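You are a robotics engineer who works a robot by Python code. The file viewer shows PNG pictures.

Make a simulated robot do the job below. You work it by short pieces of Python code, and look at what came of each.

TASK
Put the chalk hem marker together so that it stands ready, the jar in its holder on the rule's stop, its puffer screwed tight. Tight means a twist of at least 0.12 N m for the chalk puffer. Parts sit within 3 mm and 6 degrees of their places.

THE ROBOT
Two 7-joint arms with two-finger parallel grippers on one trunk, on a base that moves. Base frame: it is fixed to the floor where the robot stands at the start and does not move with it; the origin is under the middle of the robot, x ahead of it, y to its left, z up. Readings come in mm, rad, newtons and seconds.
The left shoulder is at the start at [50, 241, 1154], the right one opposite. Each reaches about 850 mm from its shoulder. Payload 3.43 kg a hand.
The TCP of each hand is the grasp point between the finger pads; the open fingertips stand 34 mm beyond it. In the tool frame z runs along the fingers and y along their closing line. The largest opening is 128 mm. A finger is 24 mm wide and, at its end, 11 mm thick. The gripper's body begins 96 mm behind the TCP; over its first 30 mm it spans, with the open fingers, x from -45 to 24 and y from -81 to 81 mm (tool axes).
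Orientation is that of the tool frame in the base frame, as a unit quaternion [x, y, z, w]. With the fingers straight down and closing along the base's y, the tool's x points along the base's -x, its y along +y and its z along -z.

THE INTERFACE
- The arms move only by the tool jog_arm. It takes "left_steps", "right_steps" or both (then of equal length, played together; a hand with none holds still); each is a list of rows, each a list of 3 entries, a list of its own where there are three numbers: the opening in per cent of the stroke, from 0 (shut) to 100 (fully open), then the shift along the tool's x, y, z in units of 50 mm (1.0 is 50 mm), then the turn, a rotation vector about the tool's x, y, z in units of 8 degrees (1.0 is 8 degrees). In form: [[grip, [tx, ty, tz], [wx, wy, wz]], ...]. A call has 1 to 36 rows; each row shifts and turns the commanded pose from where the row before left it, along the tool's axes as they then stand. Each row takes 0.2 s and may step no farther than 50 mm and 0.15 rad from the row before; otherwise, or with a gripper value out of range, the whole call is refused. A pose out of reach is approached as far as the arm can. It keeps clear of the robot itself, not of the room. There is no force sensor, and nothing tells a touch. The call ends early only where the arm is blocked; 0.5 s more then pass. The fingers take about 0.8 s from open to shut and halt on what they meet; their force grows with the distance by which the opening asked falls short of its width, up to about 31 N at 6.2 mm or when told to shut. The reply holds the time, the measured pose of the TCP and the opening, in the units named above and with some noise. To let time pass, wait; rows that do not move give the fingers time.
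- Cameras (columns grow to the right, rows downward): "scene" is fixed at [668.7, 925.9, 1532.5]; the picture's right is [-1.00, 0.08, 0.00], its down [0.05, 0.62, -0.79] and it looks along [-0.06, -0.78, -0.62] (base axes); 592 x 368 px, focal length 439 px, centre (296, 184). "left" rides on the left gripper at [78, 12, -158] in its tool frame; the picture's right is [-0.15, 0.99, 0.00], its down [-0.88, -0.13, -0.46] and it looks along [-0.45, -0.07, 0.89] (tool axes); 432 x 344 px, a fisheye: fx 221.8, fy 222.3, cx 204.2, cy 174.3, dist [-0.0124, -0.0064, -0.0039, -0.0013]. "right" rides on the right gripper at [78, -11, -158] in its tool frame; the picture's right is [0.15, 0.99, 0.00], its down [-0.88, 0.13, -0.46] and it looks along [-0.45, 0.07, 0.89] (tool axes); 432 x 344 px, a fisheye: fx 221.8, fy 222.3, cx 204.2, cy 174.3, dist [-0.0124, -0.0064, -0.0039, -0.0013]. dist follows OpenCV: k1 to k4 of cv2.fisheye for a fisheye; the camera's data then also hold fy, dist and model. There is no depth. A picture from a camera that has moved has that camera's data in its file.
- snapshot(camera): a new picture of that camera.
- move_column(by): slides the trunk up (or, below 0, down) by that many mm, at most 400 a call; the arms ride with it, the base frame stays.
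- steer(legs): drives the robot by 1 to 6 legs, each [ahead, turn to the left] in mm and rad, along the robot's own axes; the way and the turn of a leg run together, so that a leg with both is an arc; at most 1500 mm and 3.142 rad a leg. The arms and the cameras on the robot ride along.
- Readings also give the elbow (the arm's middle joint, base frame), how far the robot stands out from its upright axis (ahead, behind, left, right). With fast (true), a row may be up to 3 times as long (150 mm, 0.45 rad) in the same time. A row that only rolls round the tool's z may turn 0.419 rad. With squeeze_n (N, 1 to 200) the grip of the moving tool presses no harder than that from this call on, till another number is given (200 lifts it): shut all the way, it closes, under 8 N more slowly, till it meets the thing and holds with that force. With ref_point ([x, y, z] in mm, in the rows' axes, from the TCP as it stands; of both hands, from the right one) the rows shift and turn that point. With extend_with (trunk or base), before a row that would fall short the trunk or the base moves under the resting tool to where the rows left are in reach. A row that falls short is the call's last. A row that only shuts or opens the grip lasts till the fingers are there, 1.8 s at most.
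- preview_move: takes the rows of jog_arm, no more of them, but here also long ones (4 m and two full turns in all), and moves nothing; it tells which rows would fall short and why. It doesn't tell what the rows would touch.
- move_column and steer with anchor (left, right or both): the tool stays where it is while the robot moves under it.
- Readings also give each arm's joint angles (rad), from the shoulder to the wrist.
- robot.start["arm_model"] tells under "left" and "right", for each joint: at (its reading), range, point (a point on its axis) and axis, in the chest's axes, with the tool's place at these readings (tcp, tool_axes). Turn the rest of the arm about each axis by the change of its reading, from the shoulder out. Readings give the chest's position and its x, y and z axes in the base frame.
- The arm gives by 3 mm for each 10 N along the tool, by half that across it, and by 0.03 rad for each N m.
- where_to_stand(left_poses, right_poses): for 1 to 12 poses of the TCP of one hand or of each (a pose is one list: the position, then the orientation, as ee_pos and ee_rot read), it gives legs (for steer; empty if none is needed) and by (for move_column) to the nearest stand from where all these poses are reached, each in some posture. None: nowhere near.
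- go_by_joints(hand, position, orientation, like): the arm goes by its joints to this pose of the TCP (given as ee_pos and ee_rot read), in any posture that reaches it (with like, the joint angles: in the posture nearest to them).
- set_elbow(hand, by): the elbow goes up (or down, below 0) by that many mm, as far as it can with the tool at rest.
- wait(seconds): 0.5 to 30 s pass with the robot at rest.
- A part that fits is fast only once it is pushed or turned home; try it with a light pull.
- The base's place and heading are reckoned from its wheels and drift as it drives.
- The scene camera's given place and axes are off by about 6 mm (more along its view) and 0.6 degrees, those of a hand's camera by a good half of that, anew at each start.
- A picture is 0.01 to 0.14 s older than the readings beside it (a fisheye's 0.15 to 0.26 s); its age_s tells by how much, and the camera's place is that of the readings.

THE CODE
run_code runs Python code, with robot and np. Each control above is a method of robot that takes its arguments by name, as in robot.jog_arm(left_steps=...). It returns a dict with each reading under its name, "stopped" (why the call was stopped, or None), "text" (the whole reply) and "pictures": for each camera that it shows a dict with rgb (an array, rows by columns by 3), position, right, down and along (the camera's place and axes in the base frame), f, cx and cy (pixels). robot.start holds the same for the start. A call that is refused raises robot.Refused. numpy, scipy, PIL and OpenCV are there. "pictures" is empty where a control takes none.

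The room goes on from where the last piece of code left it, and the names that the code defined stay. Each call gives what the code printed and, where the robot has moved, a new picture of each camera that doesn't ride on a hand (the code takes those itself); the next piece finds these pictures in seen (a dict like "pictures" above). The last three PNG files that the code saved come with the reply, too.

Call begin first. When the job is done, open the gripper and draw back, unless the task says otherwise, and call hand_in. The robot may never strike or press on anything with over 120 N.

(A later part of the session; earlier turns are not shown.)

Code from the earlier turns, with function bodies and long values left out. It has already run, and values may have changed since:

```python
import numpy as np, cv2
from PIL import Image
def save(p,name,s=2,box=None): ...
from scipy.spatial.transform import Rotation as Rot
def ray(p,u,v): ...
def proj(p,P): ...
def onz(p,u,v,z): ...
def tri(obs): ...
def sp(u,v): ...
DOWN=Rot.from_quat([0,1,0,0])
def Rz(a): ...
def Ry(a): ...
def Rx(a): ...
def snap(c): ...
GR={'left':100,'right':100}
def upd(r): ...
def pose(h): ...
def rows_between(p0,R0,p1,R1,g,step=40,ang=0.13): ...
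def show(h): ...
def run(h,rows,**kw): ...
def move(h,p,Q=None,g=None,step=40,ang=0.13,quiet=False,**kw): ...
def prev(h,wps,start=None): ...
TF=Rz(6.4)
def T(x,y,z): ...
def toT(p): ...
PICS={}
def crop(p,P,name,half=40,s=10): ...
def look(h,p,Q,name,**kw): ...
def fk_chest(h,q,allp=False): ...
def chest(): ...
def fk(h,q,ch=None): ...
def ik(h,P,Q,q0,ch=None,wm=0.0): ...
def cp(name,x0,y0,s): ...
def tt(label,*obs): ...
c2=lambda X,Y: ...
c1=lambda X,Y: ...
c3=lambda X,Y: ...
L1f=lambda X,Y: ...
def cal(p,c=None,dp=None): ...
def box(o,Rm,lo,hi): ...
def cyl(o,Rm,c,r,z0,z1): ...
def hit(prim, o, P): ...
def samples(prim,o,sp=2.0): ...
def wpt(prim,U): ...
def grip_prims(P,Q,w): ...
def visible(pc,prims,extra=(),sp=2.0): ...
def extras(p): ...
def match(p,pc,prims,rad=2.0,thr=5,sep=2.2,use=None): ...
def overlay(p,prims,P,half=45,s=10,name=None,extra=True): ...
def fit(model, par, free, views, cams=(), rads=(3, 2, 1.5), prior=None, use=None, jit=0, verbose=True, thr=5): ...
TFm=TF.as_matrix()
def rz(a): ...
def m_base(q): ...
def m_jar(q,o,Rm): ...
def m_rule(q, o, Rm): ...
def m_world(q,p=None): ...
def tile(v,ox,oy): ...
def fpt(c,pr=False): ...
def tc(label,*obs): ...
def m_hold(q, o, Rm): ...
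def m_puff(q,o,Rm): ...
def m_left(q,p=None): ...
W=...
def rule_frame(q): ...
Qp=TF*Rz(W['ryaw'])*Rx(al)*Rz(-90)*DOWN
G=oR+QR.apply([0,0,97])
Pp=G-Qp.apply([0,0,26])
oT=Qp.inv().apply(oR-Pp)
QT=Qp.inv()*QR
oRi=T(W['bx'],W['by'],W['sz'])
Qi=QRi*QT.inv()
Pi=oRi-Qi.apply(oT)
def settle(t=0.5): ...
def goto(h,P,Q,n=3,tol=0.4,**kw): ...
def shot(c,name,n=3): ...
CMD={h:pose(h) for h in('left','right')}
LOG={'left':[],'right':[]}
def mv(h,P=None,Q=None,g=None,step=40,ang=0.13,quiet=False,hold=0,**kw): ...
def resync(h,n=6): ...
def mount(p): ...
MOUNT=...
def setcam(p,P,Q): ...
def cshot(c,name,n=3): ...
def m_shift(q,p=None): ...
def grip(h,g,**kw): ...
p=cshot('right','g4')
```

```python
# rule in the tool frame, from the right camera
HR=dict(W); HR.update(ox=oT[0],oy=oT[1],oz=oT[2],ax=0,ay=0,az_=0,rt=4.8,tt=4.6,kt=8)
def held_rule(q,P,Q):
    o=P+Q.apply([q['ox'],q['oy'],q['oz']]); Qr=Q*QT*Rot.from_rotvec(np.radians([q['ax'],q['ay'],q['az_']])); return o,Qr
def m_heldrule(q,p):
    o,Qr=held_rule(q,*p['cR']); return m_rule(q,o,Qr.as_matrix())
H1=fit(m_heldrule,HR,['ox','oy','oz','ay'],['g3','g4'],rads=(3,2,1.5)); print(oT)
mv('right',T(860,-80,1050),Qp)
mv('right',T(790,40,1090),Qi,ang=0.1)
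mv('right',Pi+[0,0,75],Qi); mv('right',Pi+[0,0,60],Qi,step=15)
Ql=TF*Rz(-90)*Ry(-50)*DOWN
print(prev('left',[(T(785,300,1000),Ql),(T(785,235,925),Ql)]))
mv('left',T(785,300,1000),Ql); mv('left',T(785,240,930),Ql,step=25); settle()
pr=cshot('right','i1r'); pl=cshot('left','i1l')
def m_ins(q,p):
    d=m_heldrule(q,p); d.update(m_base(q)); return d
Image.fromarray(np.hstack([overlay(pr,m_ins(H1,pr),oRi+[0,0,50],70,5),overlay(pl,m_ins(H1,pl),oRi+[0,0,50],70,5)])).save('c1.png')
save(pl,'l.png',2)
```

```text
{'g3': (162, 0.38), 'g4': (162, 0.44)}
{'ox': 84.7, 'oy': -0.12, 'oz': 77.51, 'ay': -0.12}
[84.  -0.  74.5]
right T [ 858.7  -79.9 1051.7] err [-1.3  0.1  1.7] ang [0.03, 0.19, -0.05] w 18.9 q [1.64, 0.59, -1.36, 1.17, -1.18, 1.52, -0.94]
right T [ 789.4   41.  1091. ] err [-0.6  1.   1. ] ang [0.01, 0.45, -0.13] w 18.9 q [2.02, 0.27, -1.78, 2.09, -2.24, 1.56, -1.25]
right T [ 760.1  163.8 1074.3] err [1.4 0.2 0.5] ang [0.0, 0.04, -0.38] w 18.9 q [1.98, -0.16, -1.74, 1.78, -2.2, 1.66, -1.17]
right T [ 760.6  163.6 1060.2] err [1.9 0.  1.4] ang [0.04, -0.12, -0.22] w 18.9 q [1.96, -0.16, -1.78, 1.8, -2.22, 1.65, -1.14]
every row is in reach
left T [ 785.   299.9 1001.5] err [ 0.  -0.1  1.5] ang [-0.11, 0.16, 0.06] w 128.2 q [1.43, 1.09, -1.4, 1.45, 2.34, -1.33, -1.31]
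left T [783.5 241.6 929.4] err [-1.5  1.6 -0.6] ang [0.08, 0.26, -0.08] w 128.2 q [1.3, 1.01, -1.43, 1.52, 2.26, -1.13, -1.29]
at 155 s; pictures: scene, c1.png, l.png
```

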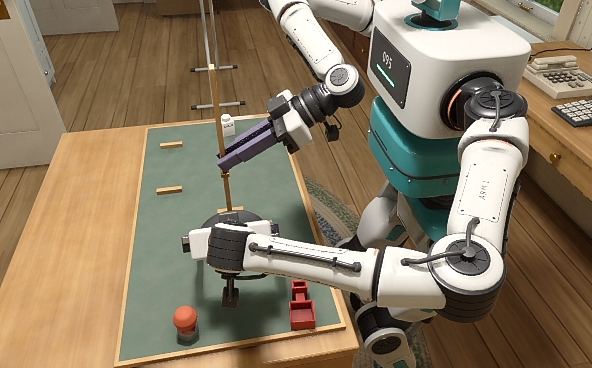

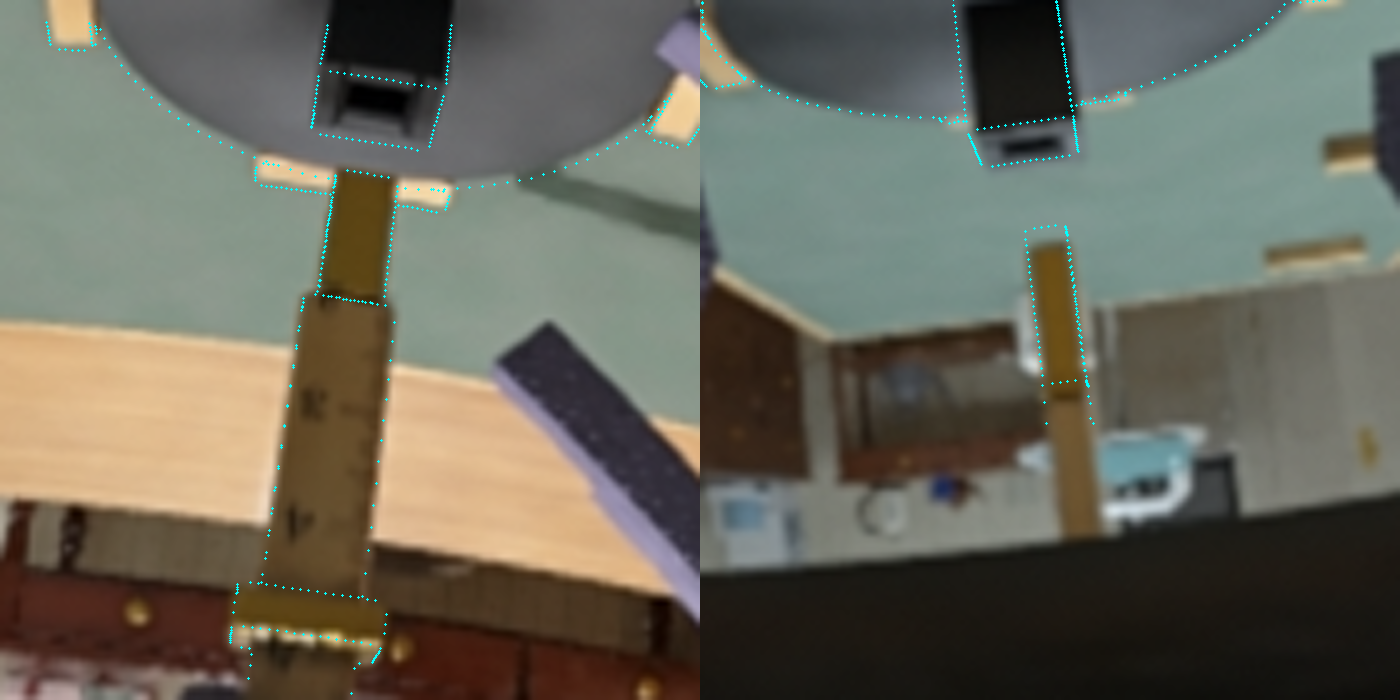

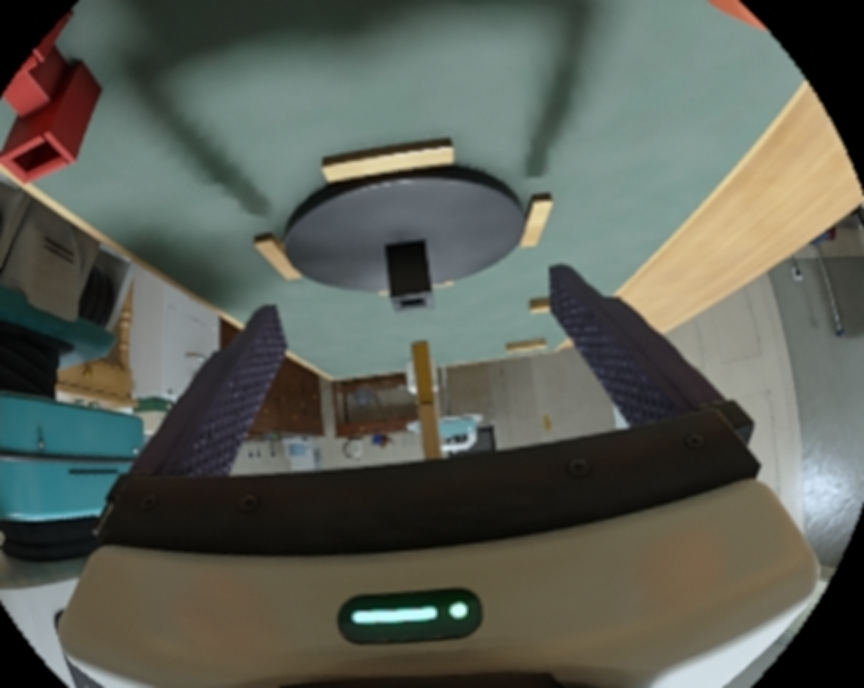

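```python
def loc(name,model,par,use=None,rads=(3,2,1.5),sd=2.0):
    def m(q,p):
        s=TFm@[q['dx'],q['dy'],q['dz']]; return {k:(v[0],v[1]+s,v[2],v[3]) for k,v in model(q,p).items()}
    q=dict(par,dx=0,dy=0,dz=0); q=fit(m,q,['dx','dy','dz'],[name],rads=rads,use=use,verbose=False,prior={k:(0,sd) for k in('dx','dy','dz')})
    d=np.array([q['dx'],q['dy'],q['dz']]); PICS[name]['position']=PICS[name]['position']-TFm@d
    print(name,'camera moved by',np.round(-d,2).tolist())
def frame(q,k):
    return TFm@np.array([q[k+'X'],q[k+'Y'],q[k+'Z']]),TFm@Rot.from_rotvec(np.radians([q[k+'a'],q[k+'b'],0])).as_matrix()@rz(q[k+'c'])
def m_frule(q,p=None):
    d=m_rule(q,*frame(q,'R')); d.update(m_base(q)); return d
isbase=lambda n:n in('disk','sock') or n.startswith('cleat')
isrule=lambda n:n in('rule','tenon','stop')
W.update(rt=4.8,tt=4.6,kt=8)
mv('right',Pi+[0,0,43],Qi,step=10); settle()
pr=cshot('right','i2r'); pl=cshot('left','i2l')
loc('i2r',lambda q,p:m_base(q),W); loc('i2l',lambda q,p:m_base(q),W)
F=dict(W,RX=W['bx']+2,RY=W['by'],RZ=W['sz']+44,Ra=0,Rb=0,Rc=90)
F=fit(m_frule,F,['RX','RY','RZ','Ra','Rb','rt','tt'],['i2r','i2l'],use=isrule)
o,Rm=frame(F,'R'); print('tip offset',toT(o+Rm@[0,0,-W['tl']]-oRi))
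Image.fromarray(np.hstack([overlay(pr,m_frule(F),oRi+[0,0,30],50,8),overlay(pl,m_frule(F),oRi+[0,0,30],50,8)])).save('c1.png')
```

```text
right T [ 760.9  163.  1042.6] err [ 2.2 -0.6  0.8] ang [-0.06, -0.06, -0.29] w 18.9 q [1.93, -0.17, -1.81, 1.8, -2.24, 1.64, -1.11]
i2r camera moved by [-0.05, -0.98, 2.22]
i2l camera moved by [-1.9, 1.38, 0.21]
{'i2r': (156, 0.21), 'i2l': (79, 0.12)}
{'RX': 781.34, 'RY': 162.31, 'RZ': 933.15, 'Ra': 0.12, 'Rb': -0.04, 'rt': 4.28, 'tt': 4.6}
tip offset [ 0.2 -1.2  8.9]
at 156 s; pictures: scene, c1.png
```

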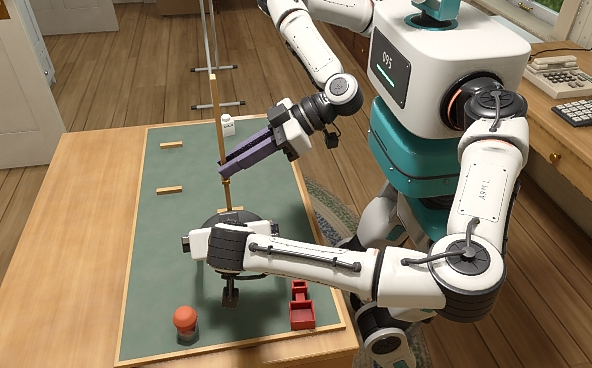

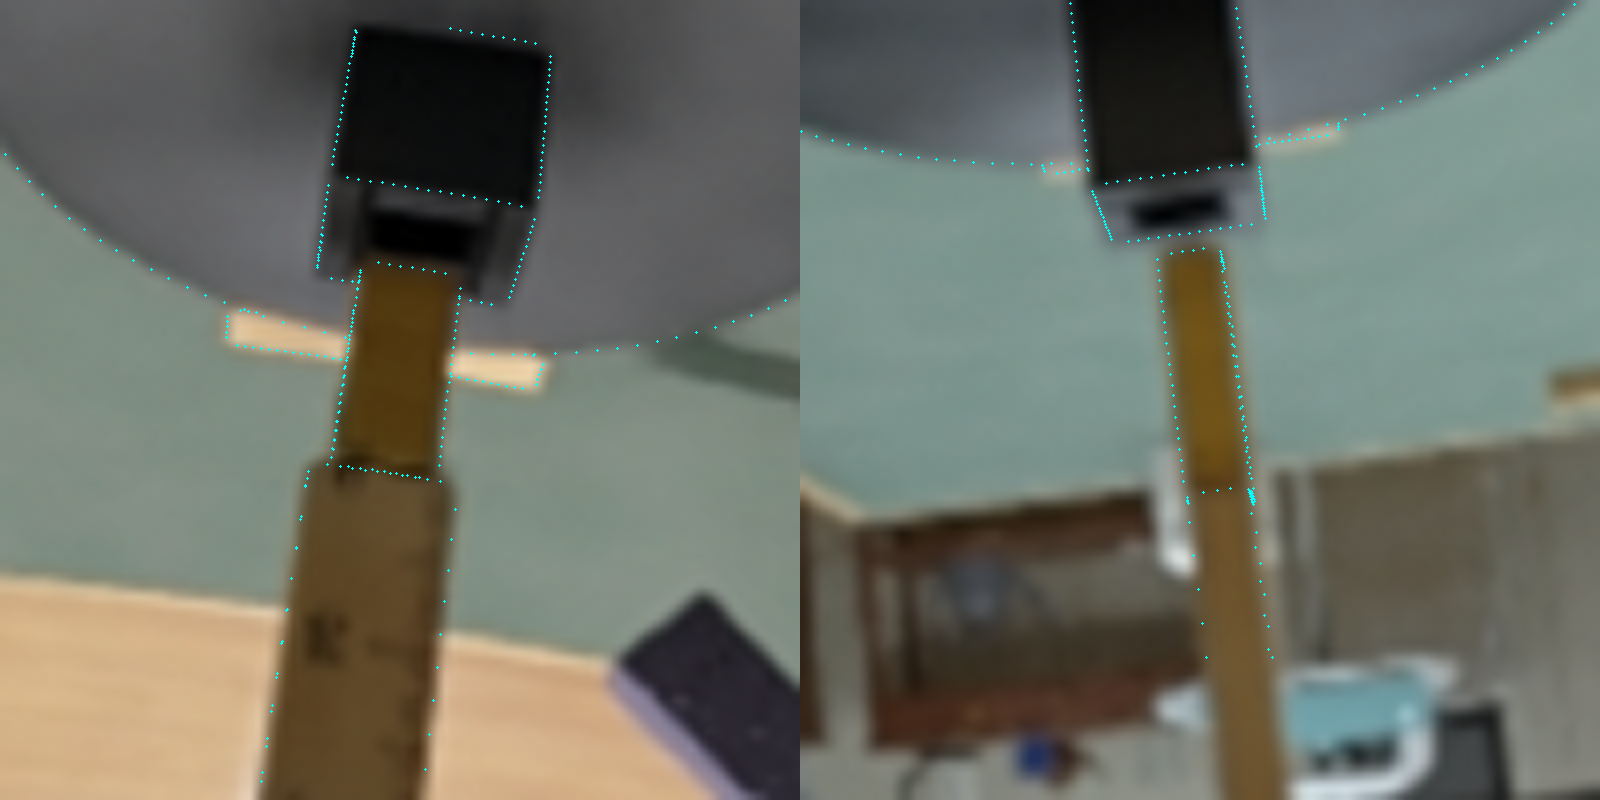

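```python
def rule_check(tag,zguess):
    global F
    settle(); pr=cshot('right',tag+'r'); pl=cshot('left',tag+'l')
    G_=dict(F,RZ=zguess)
    loc(tag+'r',m_frule,G_,use=isbase); loc(tag+'l',m_frule,G_,use=isbase)
    F=fit(m_frule,G_,['RX','RY','RZ','Ra','Rb'],[tag+'r',tag+'l'],use=isrule)
    print('shoulder above socket',round(F['RZ']-W['sz'],1))
    return np.hstack([overlay(pr,m_frule(F),oRi+[0,0,15],45,8),overlay(pl,m_frule(F),oRi+[0,0,15],45,8)])
Pc=CMD['right'][0]+T(-0.2,1.2,0)
mv('right',Pc+[0,0,-5],step=3); a=rule_check('i3',W['sz']+39.3)
mv('right',Pc+[0,0,-17],step=2); b=rule_check('i4',W['sz']+27.3)
Image.fromarray(np.vstack([a,b])).save('c1.png')
```

```text
right T [ 759.6  163.8 1038.2] err [ 1.1 -1.1  1.4] ang [0.0, 0.04, -0.38] w 18.9 q [1.93, -0.18, -1.81, 1.8, -2.25, 1.64, -1.1]
i3r camera moved by [-0.71, -0.61, 2.89]
i3l camera moved by [-1.92, 1.24, 0.12]
{'i3r': (156, 0.19), 'i3l': (79, 0.14)}
{'RX': 780.89, 'RY': 163.86, 'RZ': 928.68, 'Ra': 0.09, 'Rb': 0.35}
shoulder above socket 39.9
right T [ 758.6  165.3 1024. ] err [ 0.1  0.4 -0.8] ang [-0.26, -0.04, -0.4] w 18.9 q [1.91, -0.19, -1.84, 1.79, -2.26, 1.64, -1.08]
i4r camera moved by [-1.79, -0.8, 2.26]
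i4l camera moved by [-1.92, 1.15, 0.16]
{'i4r': (131, 0.26), 'i4l': (72, 0.16)}
{'RX': 780.65, 'RY': 163.73, 'RZ': 915.23, 'Ra': 0.13, 'Rb': -0.18}
shoulder above socket 26.4
at 159 s; pictures: scene, c1.png
```

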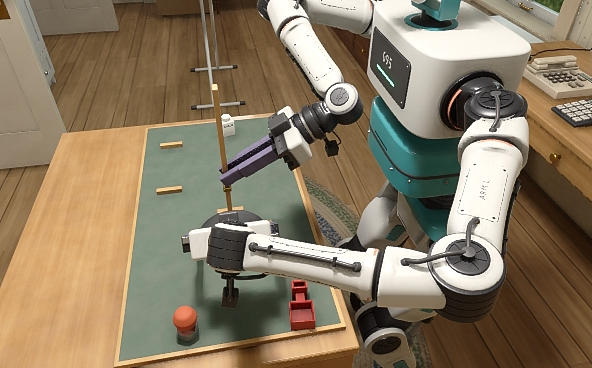

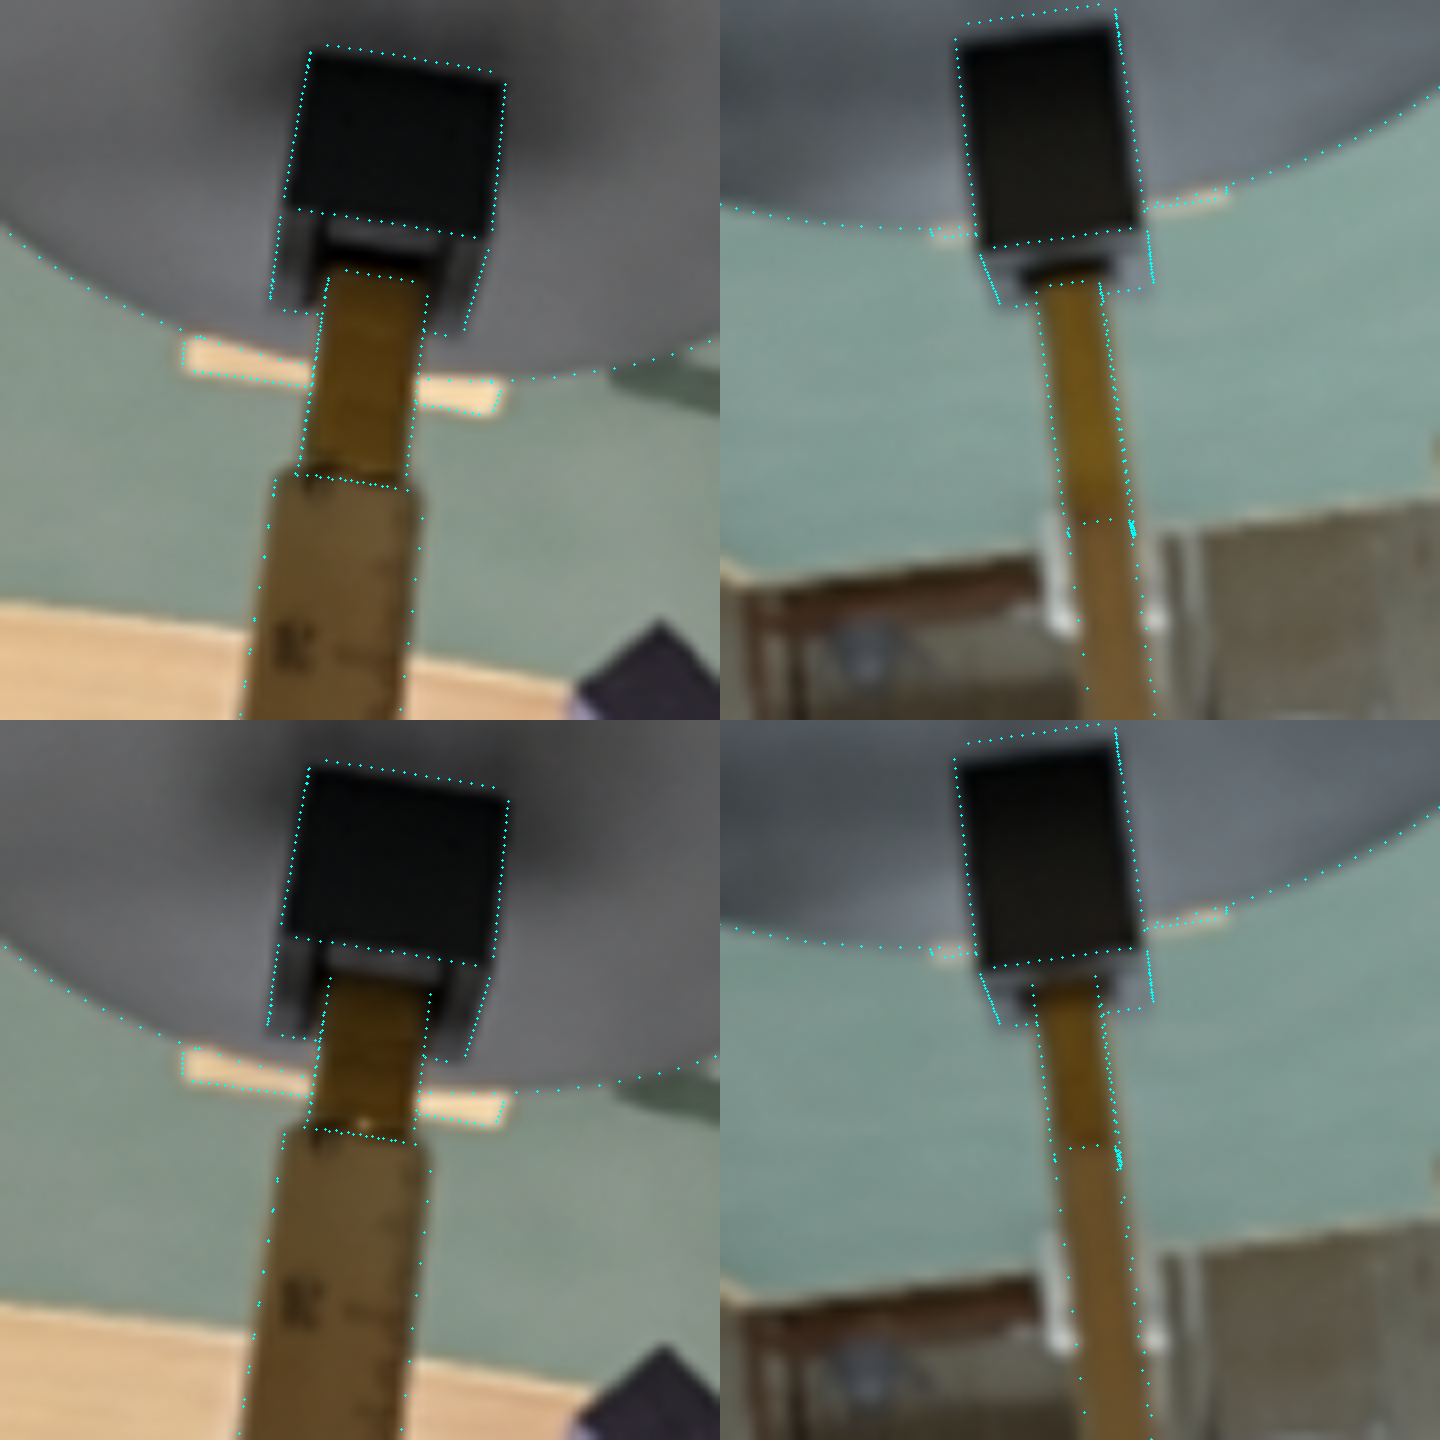

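```python
mv('right',Pc+T(0.3,0,-32),step=3); a=rule_check('i5',W['sz']+11.5)
mv('right',Pc+T(0.3,0,-41),step=2); b=rule_check('i6',W['sz']+3)
Image.fromarray(np.vstack([a,b])).save('c1.png')
```

```text
right T [ 760.2  164.3 1011.1] err [ 1.4 -0.5  1.3] ang [0.02, 0.3, -0.38] w 18.9 q [1.89, -0.2, -1.86, 1.79, -2.28, 1.62, -1.06]
i5r camera moved by [-1.1, -0.7, 2.91]
i5l camera moved by [-2.08, 1.0, 0.18]
{'i5r': (111, 0.16), 'i5l': (63, 0.16)}
{'RX': 780.88, 'RY': 163.76, 'RZ': 902.03, 'Ra': 0.08, 'Rb': 0.24}
shoulder above socket 13.2
right T [ 760.3  165.5 1001.4] err [1.5 0.7 0.6] ang [-0.1, 0.3, -0.18] w 18.9 q [1.87, -0.21, -1.88, 1.78, -2.3, 1.62, -1.05]
i6r camera moved by [-0.7, -0.71, 2.39]
i6l camera moved by [-2.07, 0.97, 0.18]
{'i6r': (108, 0.15), 'i6l': (51, 0.18)}
{'RX': 780.64, 'RY': 163.58, 'RZ': 892.17, 'Ra': -0.06, 'Rb': 0.39}
shoulder above socket 3.4
at 163 s; pictures: scene, c1.png
```

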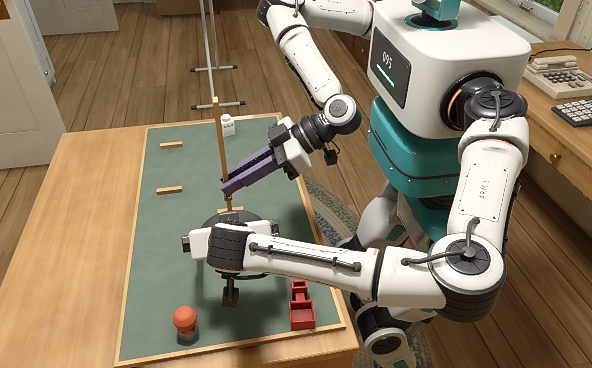

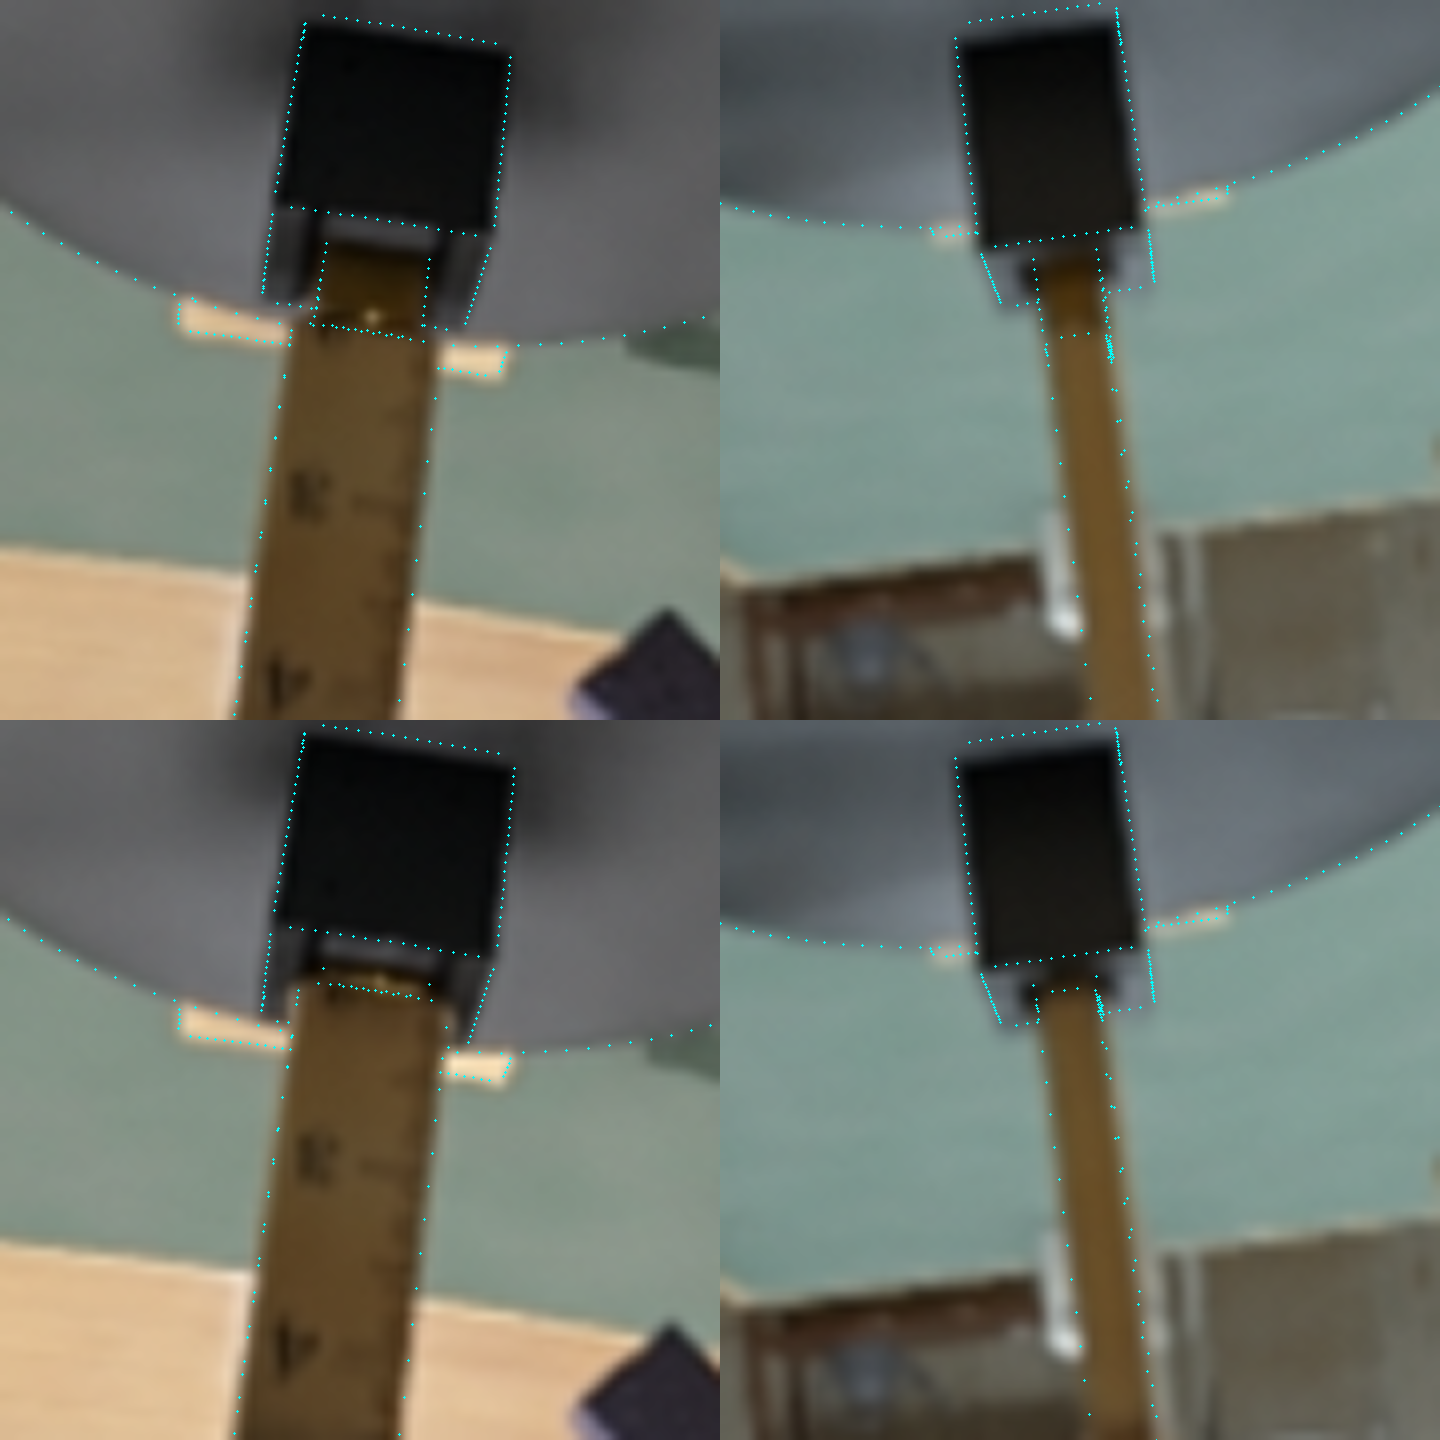

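```python
ims=[]
for k,dz in enumerate([-43,-45,-47,-49]):
    mv('right',Pc+T(0.3,0,dz),step=1); ims.append(rule_check('i7%d'%k,max(W['sz'],F['RZ']-1.5)))
Image.fromarray(np.vstack([ims[1],ims[3]])).save('c1.png')
```

```text
right T [ 759.2  163.9 1001.8] err [ 0.4 -0.9  3. ] ang [0.15, 0.03, -0.17] w 18.9 q [1.87, -0.21, -1.89, 1.79, -2.3, 1.62, -1.04]
i70r camera moved by [-0.48, -0.57, 3.95]
i70l camera moved by [-2.07, 1.03, 0.17]
{'i70r': (109, 0.17), 'i70l': (53, 0.36)}
{'RX': 780.28, 'RY': 163.71, 'RZ': 891.73, 'Ra': -0.07, 'Rb': 0.83}
shoulder above socket 2.9
right T [ 758.7  164.  1001.7] err [-0.1 -0.8  4.9] ang [0.05, -0.22, -0.48] w 18.9 q [1.87, -0.21, -1.89, 1.79, -2.31, 1.63, -1.04]
i71r camera moved by [-0.54, -0.55, 6.09]
i71l camera moved by [-2.34, 0.86, 0.28]
{'i71r': (105, 0.17), 'i71l': (54, 0.26)}
{'RX': 780.32, 'RY': 163.73, 'RZ': 891.89, 'Ra': -0.05, 'Rb': 0.43}
shoulder above socket 3.1
right T [ 760.1  164.5 1002.2] err [ 1.3 -0.3  7.4] ang [0.04, -0.32, -0.49] w 18.9 q [1.87, -0.21, -1.89, 1.79, -2.31, 1.63, -1.04]
i72r camera moved by [-3.98, -0.45, 8.06]
i72l camera moved by [-2.49, 0.76, 0.45]
{'i72r': (87, 0.19), 'i72l': (54, 0.18)}
{'RX': 780.55, 'RY': 163.88, 'RZ': 891.81, 'Ra': -0.02, 'Rb': -0.17}
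shoulder above socket 3.0
right T [ 760.6  164.5 1001.9] err [ 1.8 -0.3  9.1] ang [0.17, -0.89, -0.52] w 19.1 q [1.87, -0.22, -1.9, 1.78, -2.32, 1.63, -1.03]
i73r camera moved by [-0.26, -0.08, 2.61]
i73l camera moved by [-2.83, 0.78, 0.68]
{'i73r': (61, 0.08), 'i73l': (48, 0.17)}
{'RX': 781.13, 'RY': 164.06, 'RZ': 892.0, 'Ra': -0.01, 'Rb': -0.55}
shoulder above socket 3.2
at 167 s; pictures: scene, c1.png
```

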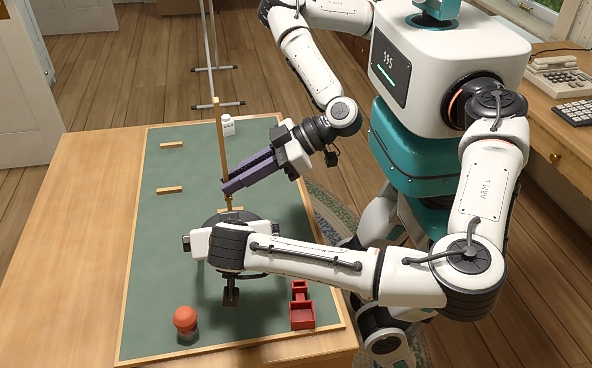

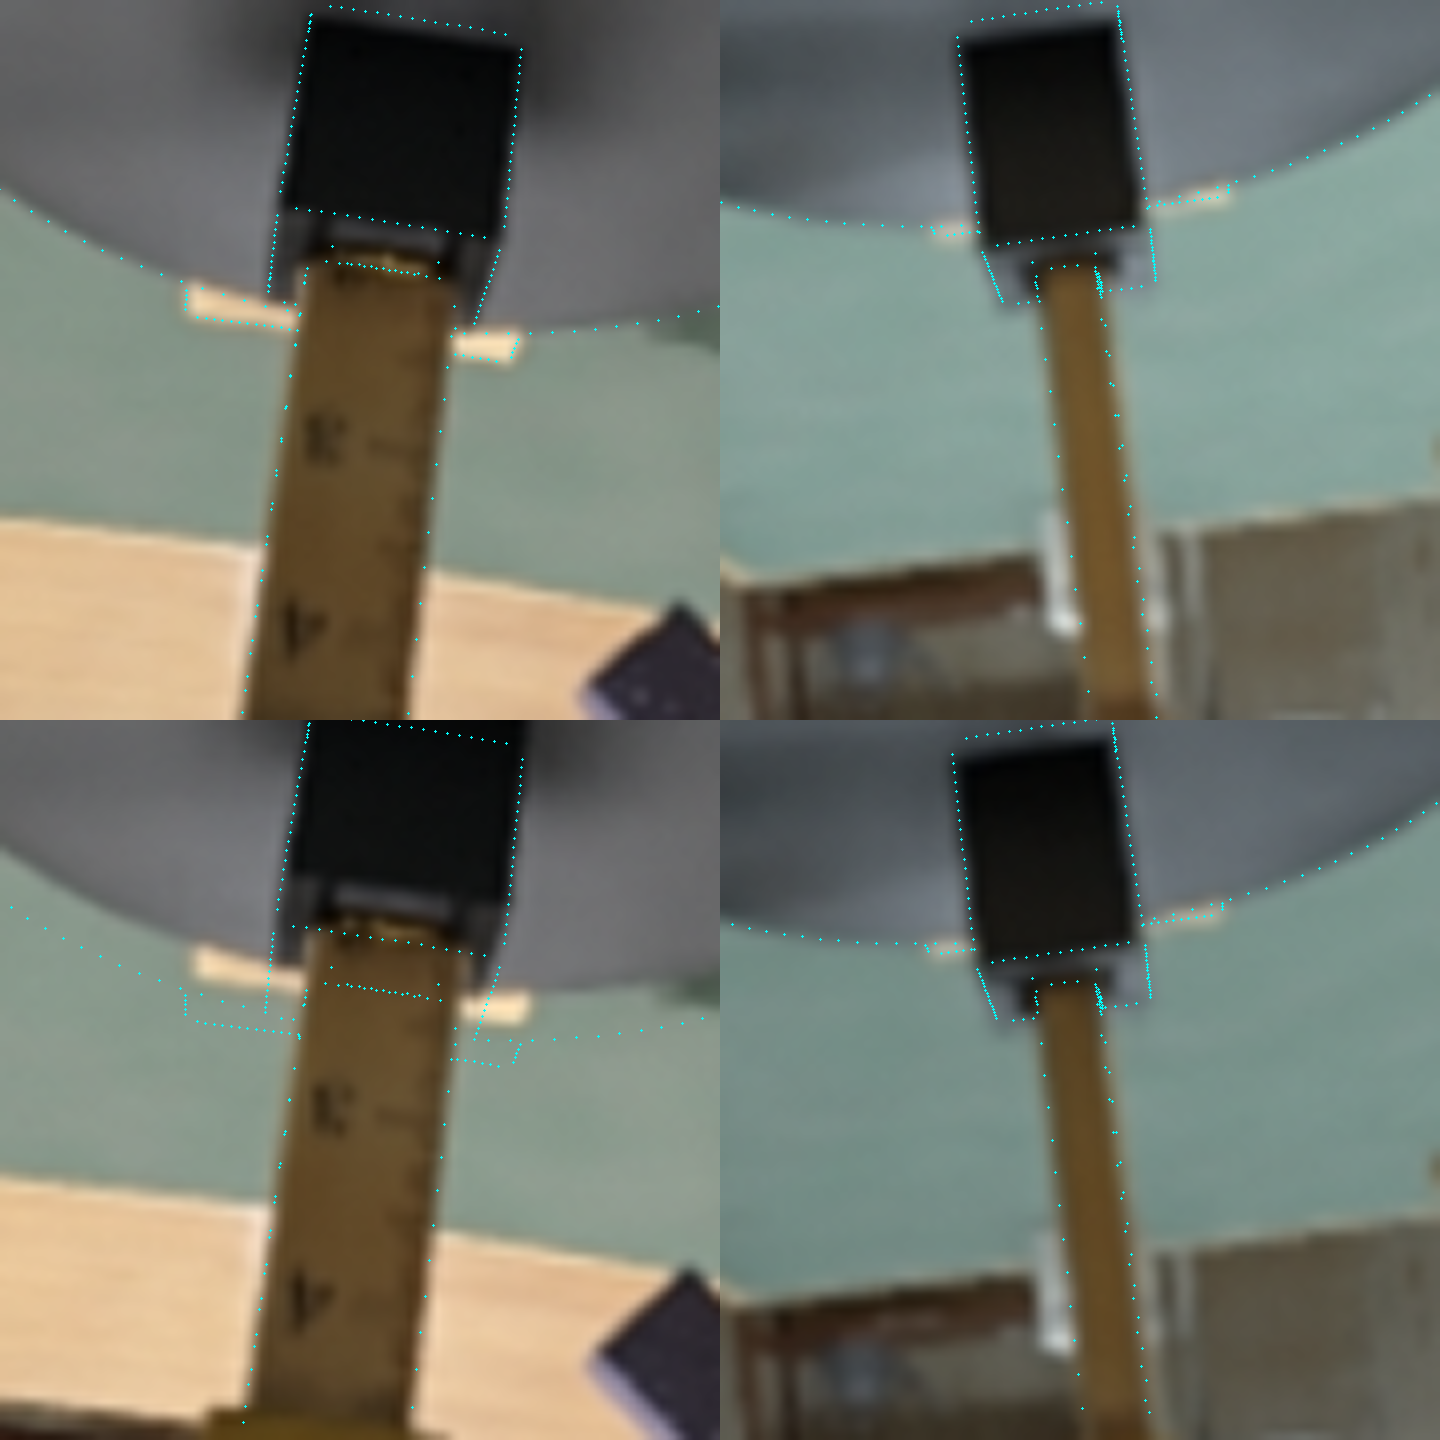

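```python
mv('right',Pc+T(0.3,0,-41),step=2); a=rule_check('i8',892)
Wb=dict(W,bz=856.5)
Wb=fit(m_world,Wb,['bz','z0','cz','sz','sx','sy','br'],['i1l','i2l','i1r','i2r','b4','b1','b2','cal1','lcal0'],rads=(2,1.5),jit=0.5,use=isbase)
p=PICS['i2l']
Image.fromarray(np.hstack([overlay(PICS['i2l'],m_base(Wb),oRi+[0,0,-25],60,7),overlay(PICS['i8r'],m_frule(dict(F,bz=Wb['bz'])),oRi+[0,0,25],60,7)])).save('c1.png')
```

```text
right T [ 760.2  163.8 1003.2] err [ 1.4 -1.   2.4] ang [0.19, -0.13, -0.27] w 18.8 q [1.87, -0.21, -1.89, 1.79, -2.31, 1.62, -1.03]
i8r camera moved by [1.23, -0.24, 2.01]
i8l camera moved by [-1.87, 1.0, 0.33]
{'i8r': (94, 0.18), 'i8l': (48, 0.18)}
{'RX': 780.79, 'RY': 163.79, 'RZ': 892.59, 'Ra': -0.14, 'Rb': 0.58}
shoulder above socket 3.8
{'i1l': (405, 0.28), 'i2l': (403, 0.29), 'i1r': (156, 0.1), 'i2r': (186, 0.13), 'b4': (304, 0.16), 'b1': (264, 0.14), 'b2': (252, 0.12), 'cal1': (412, 0.14), 'lcal0': (341, 0.14)}
{'bz': 853.03, 'z0': 842.73, 'cz': 848.15, 'sz': 888.41, 'sx': 11.85, 'sy': 14.07, 'br': 74.44}
{'i1l': [-2.1, 0.6, -0.3], 'i2l': [0.0, -0.2, -0.2], 'i1r': [0.6, 0.0, 2.3], 'i2r': [-0.1, -0.0, -0.2], 'b4': [-0.3, 0.4, -0.0], 'b1': [-0.1, -1.6, 0.8], 'b2': [0.0, -0.7, -0.1], 'cal1': [-0.1, 0.1, 0.9], 'lcal0': [0.0, -0.0, -0.5]}
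at 169 s; pictures: scene, c1.png
```

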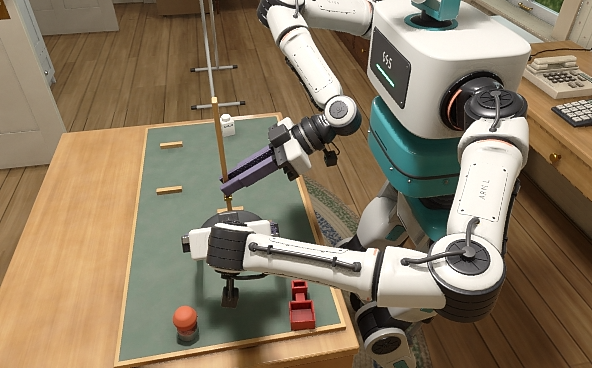

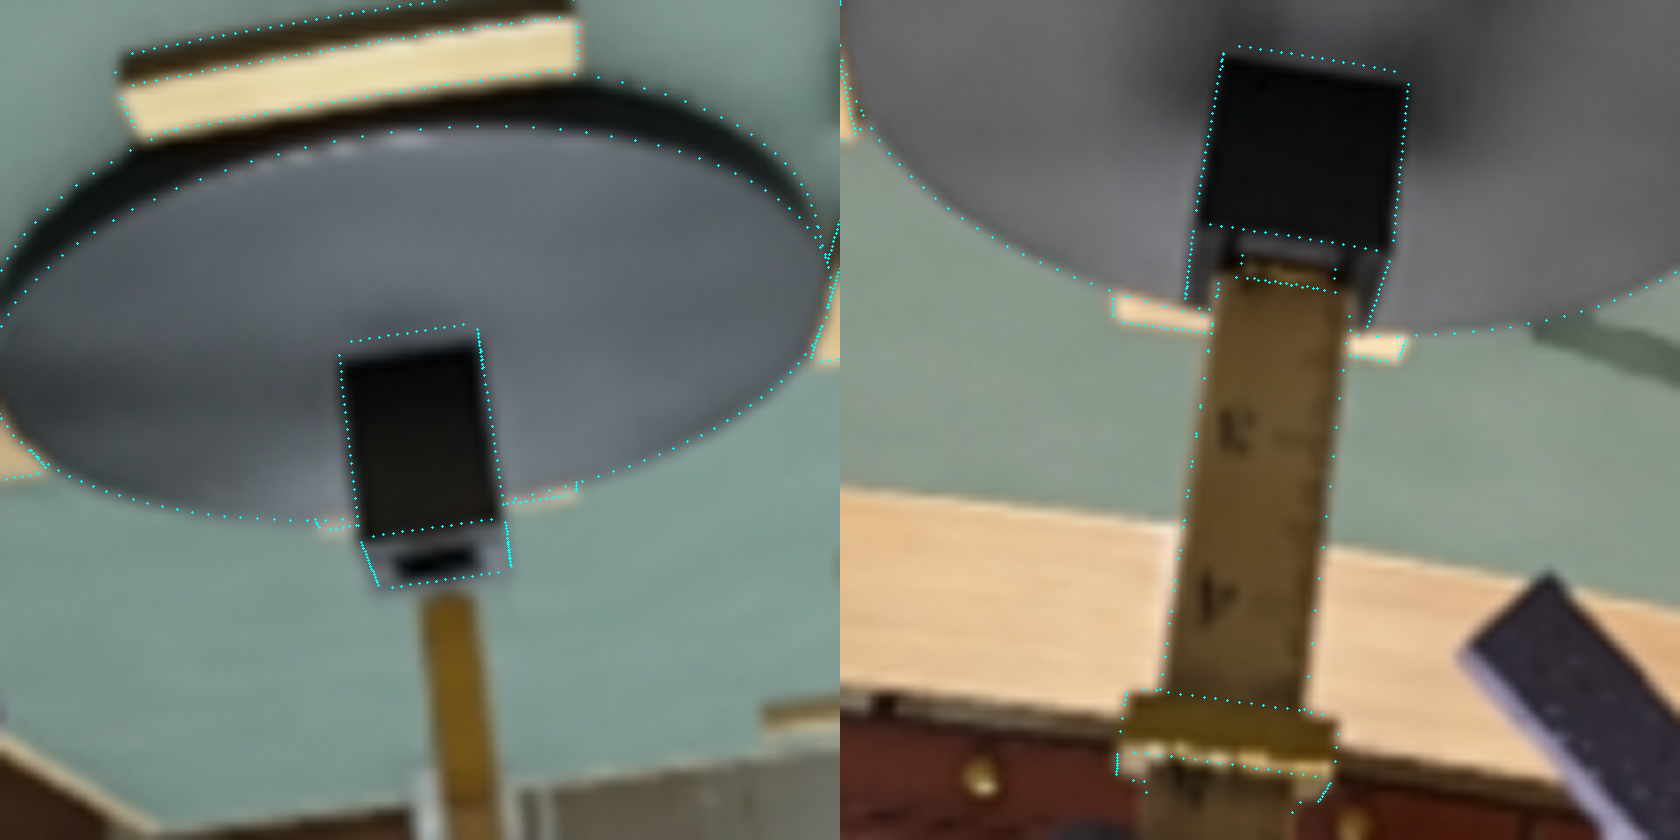

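```python
def m_base(q):
    d={}; o=TFm@[q['cx'],q['cy'],0]
    for k in range(4): d['cleat%d'%k]=box(o,TFm@rz(q['cyaw']+90*k),[q['cr'],-q['cl'],q['z0']],[q['cr']+q['cw'],q['cl'],q['cz']])
    o=TFm@[q['bx'],q['by'],0];Rm=TFm@rz(q['byaw'])
    d['disk']=cyl(o,Rm,(0,0),q['br'],q['z0'],q['bz'])
    d['sock']=box(o,Rm,[-q['sx'],-q['sy'],q['sb']],[q['sx'],q['sy'],q['sz']])
    return d
W['sb']=856; F['sb']=856; H1['sb']=856
Wb=fit(m_world,W,['sb','sz','bz'],['i1l','i2l','i2r','i3r','b4','b1','b2'],rads=(2,1.5),jit=0.5,use=isbase)
W['sb']=F['sb']=Wb['sb']
def onX(p,u,v,X):
    o,d=ray(cal(p),u,v); o=toT(o);d=toT(d); return o+d*(X-o[0])/d[0]
_,x0,y0=crop(cal(PICS['i8r']),oRi+[0,0,25],None,60,7); f=cp('i8r',x0,y0,7)
for a,n in [((1300-840,440),3),((1290-840,617),4)]:
    P=onX(*f(*a),776.2); print(n,P,'above mat',P[2]-W['z0'],'nominal',n*25.4)
print('tenon bottom',891.9-W['tl'],'socket floor',W['sb'])
Image.fromarray(np.hstack([crop(cal(PICS[v]),oRi,None,22,14)[0] for v in('cal2','cal3','lcal1')])).save('c1.png')
```

```text
{'i1l': (404, 0.29), 'i2l': (408, 0.3), 'i2r': (186, 0.13), 'i3r': (189, 0.15), 'b4': (301, 0.12), 'b1': (260, 0.12), 'b2': (251, 0.12)}
{'sb': 855.87, 'sz': 888.77, 'bz': 852.95}
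{'i1l': [-2.1, 0.8, -0.2], 'i2l': [0.0, -0.0, -0.1], 'i2r': [0.3, 0.0, -0.2], 'i3r': [0.6, 0.1, -0.3], 'b4': [-0.3, 0.5, 0.2], 'b1': [0.2, -1.6, 0.8], 'b2': [0.3, -0.7, -0.1]}
3 [776.2 168.6 918.4] above mat 75.58617271127446 nominal 76.19999999999999
4 [776.2 170.1 945. ] above mat 102.19621758356288 nominal 101.6
tenon bottom 856.4569999229531 socket floor 855.8713618892406
at 169 s; pictures: c1.png
```

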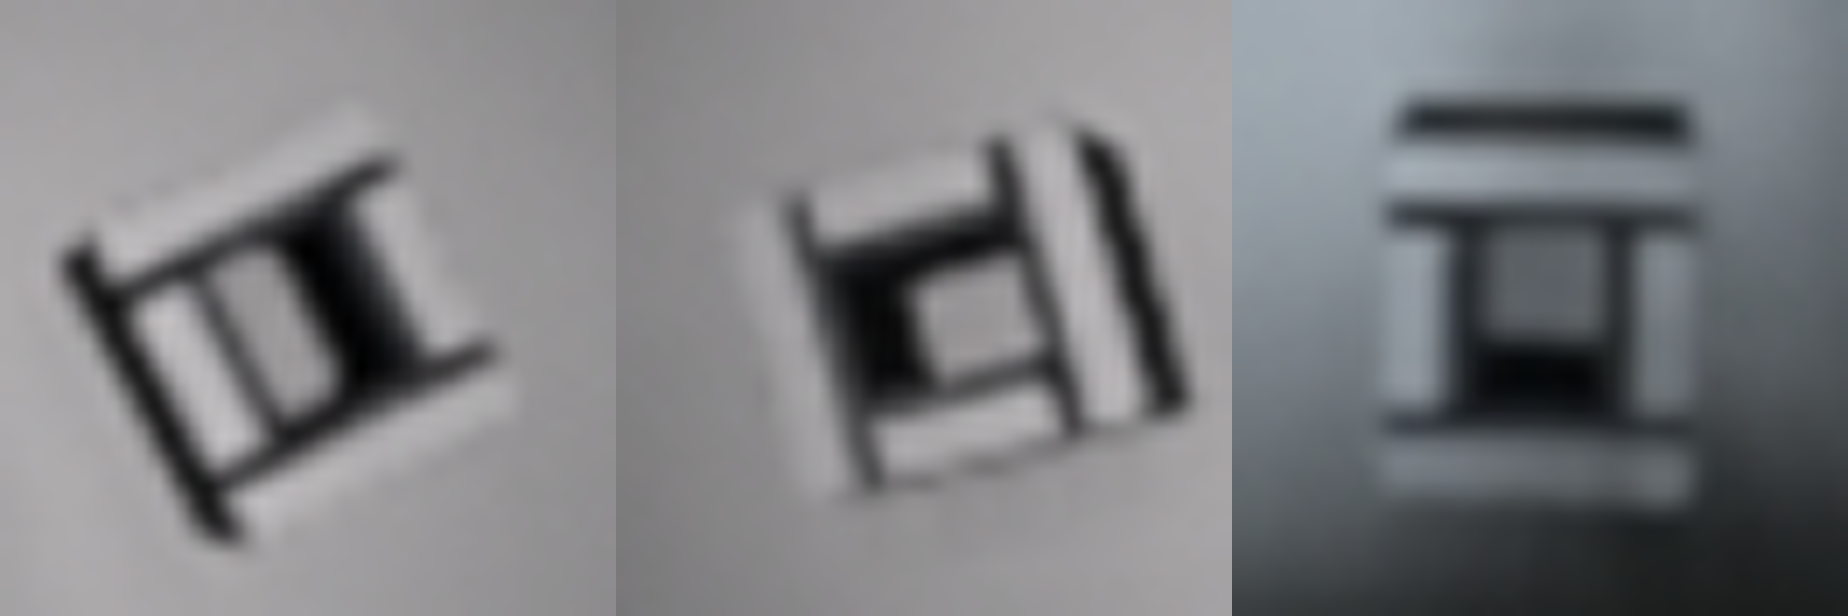

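```python
ims=[]
for k,dz in enumerate([-39,-37.5,-36]):
    mv('right',Pc+T(0.3,0,dz),step=1); ims.append(rule_check('i9%d'%k,F['RZ']+0.7))
Image.fromarray(np.vstack([ims[0],ims[2]])).save('c1.png')
```

```text
right T [ 760.8  165.  1003.4] err [2.1 0.2 0.6] ang [0.08, -0.38, -0.32] w 18.8 q [1.88, -0.21, -1.89, 1.79, -2.31, 1.63, -1.04]
i90r camera moved by [1.49, -0.29, 2.03]
i90l camera moved by [-1.86, 1.16, 0.12]
{'i90r': (98, 0.18), 'i90l': (59, 0.2)}
{'RX': 780.56, 'RY': 163.88, 'RZ': 894.97, 'Ra': 0.0, 'Rb': 0.52}
shoulder above socket 6.2
right T [ 760.5  164.7 1004.4] err [ 1.7 -0.2  0.1] ang [0.14, -0.38, -0.42] w 18.8 q [1.88, -0.21, -1.89, 1.79, -2.3, 1.63, -1.04]
i91r camera moved by [1.52, -0.27, 1.34]
i91l camera moved by [-1.84, 1.18, 0.08]
{'i91r': (102, 0.15), 'i91l': (61, 0.22)}
{'RX': 780.56, 'RY': 163.89, 'RZ': 895.84, 'Ra': -0.01, 'Rb': 0.43}
shoulder above socket 7.0
right T [ 759.4  163.4 1006.4] err [ 0.7 -1.5  0.6] ang [0.08, -0.38, -0.32] w 18.8 q [1.88, -0.21, -1.88, 1.79, -2.3, 1.63, -1.04]
i92r camera moved by [1.44, -0.33, 1.47]
i92l camera moved by [-1.84, 1.19, 0.04]
{'i92r': (102, 0.14), 'i92l': (59, 0.21)}
{'RX': 780.53, 'RY': 163.87, 'RZ': 897.43, 'Ra': 0.02, 'Rb': 0.54}
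shoulder above socket 8.6
at 172 s; pictures: scene, c1.png
```

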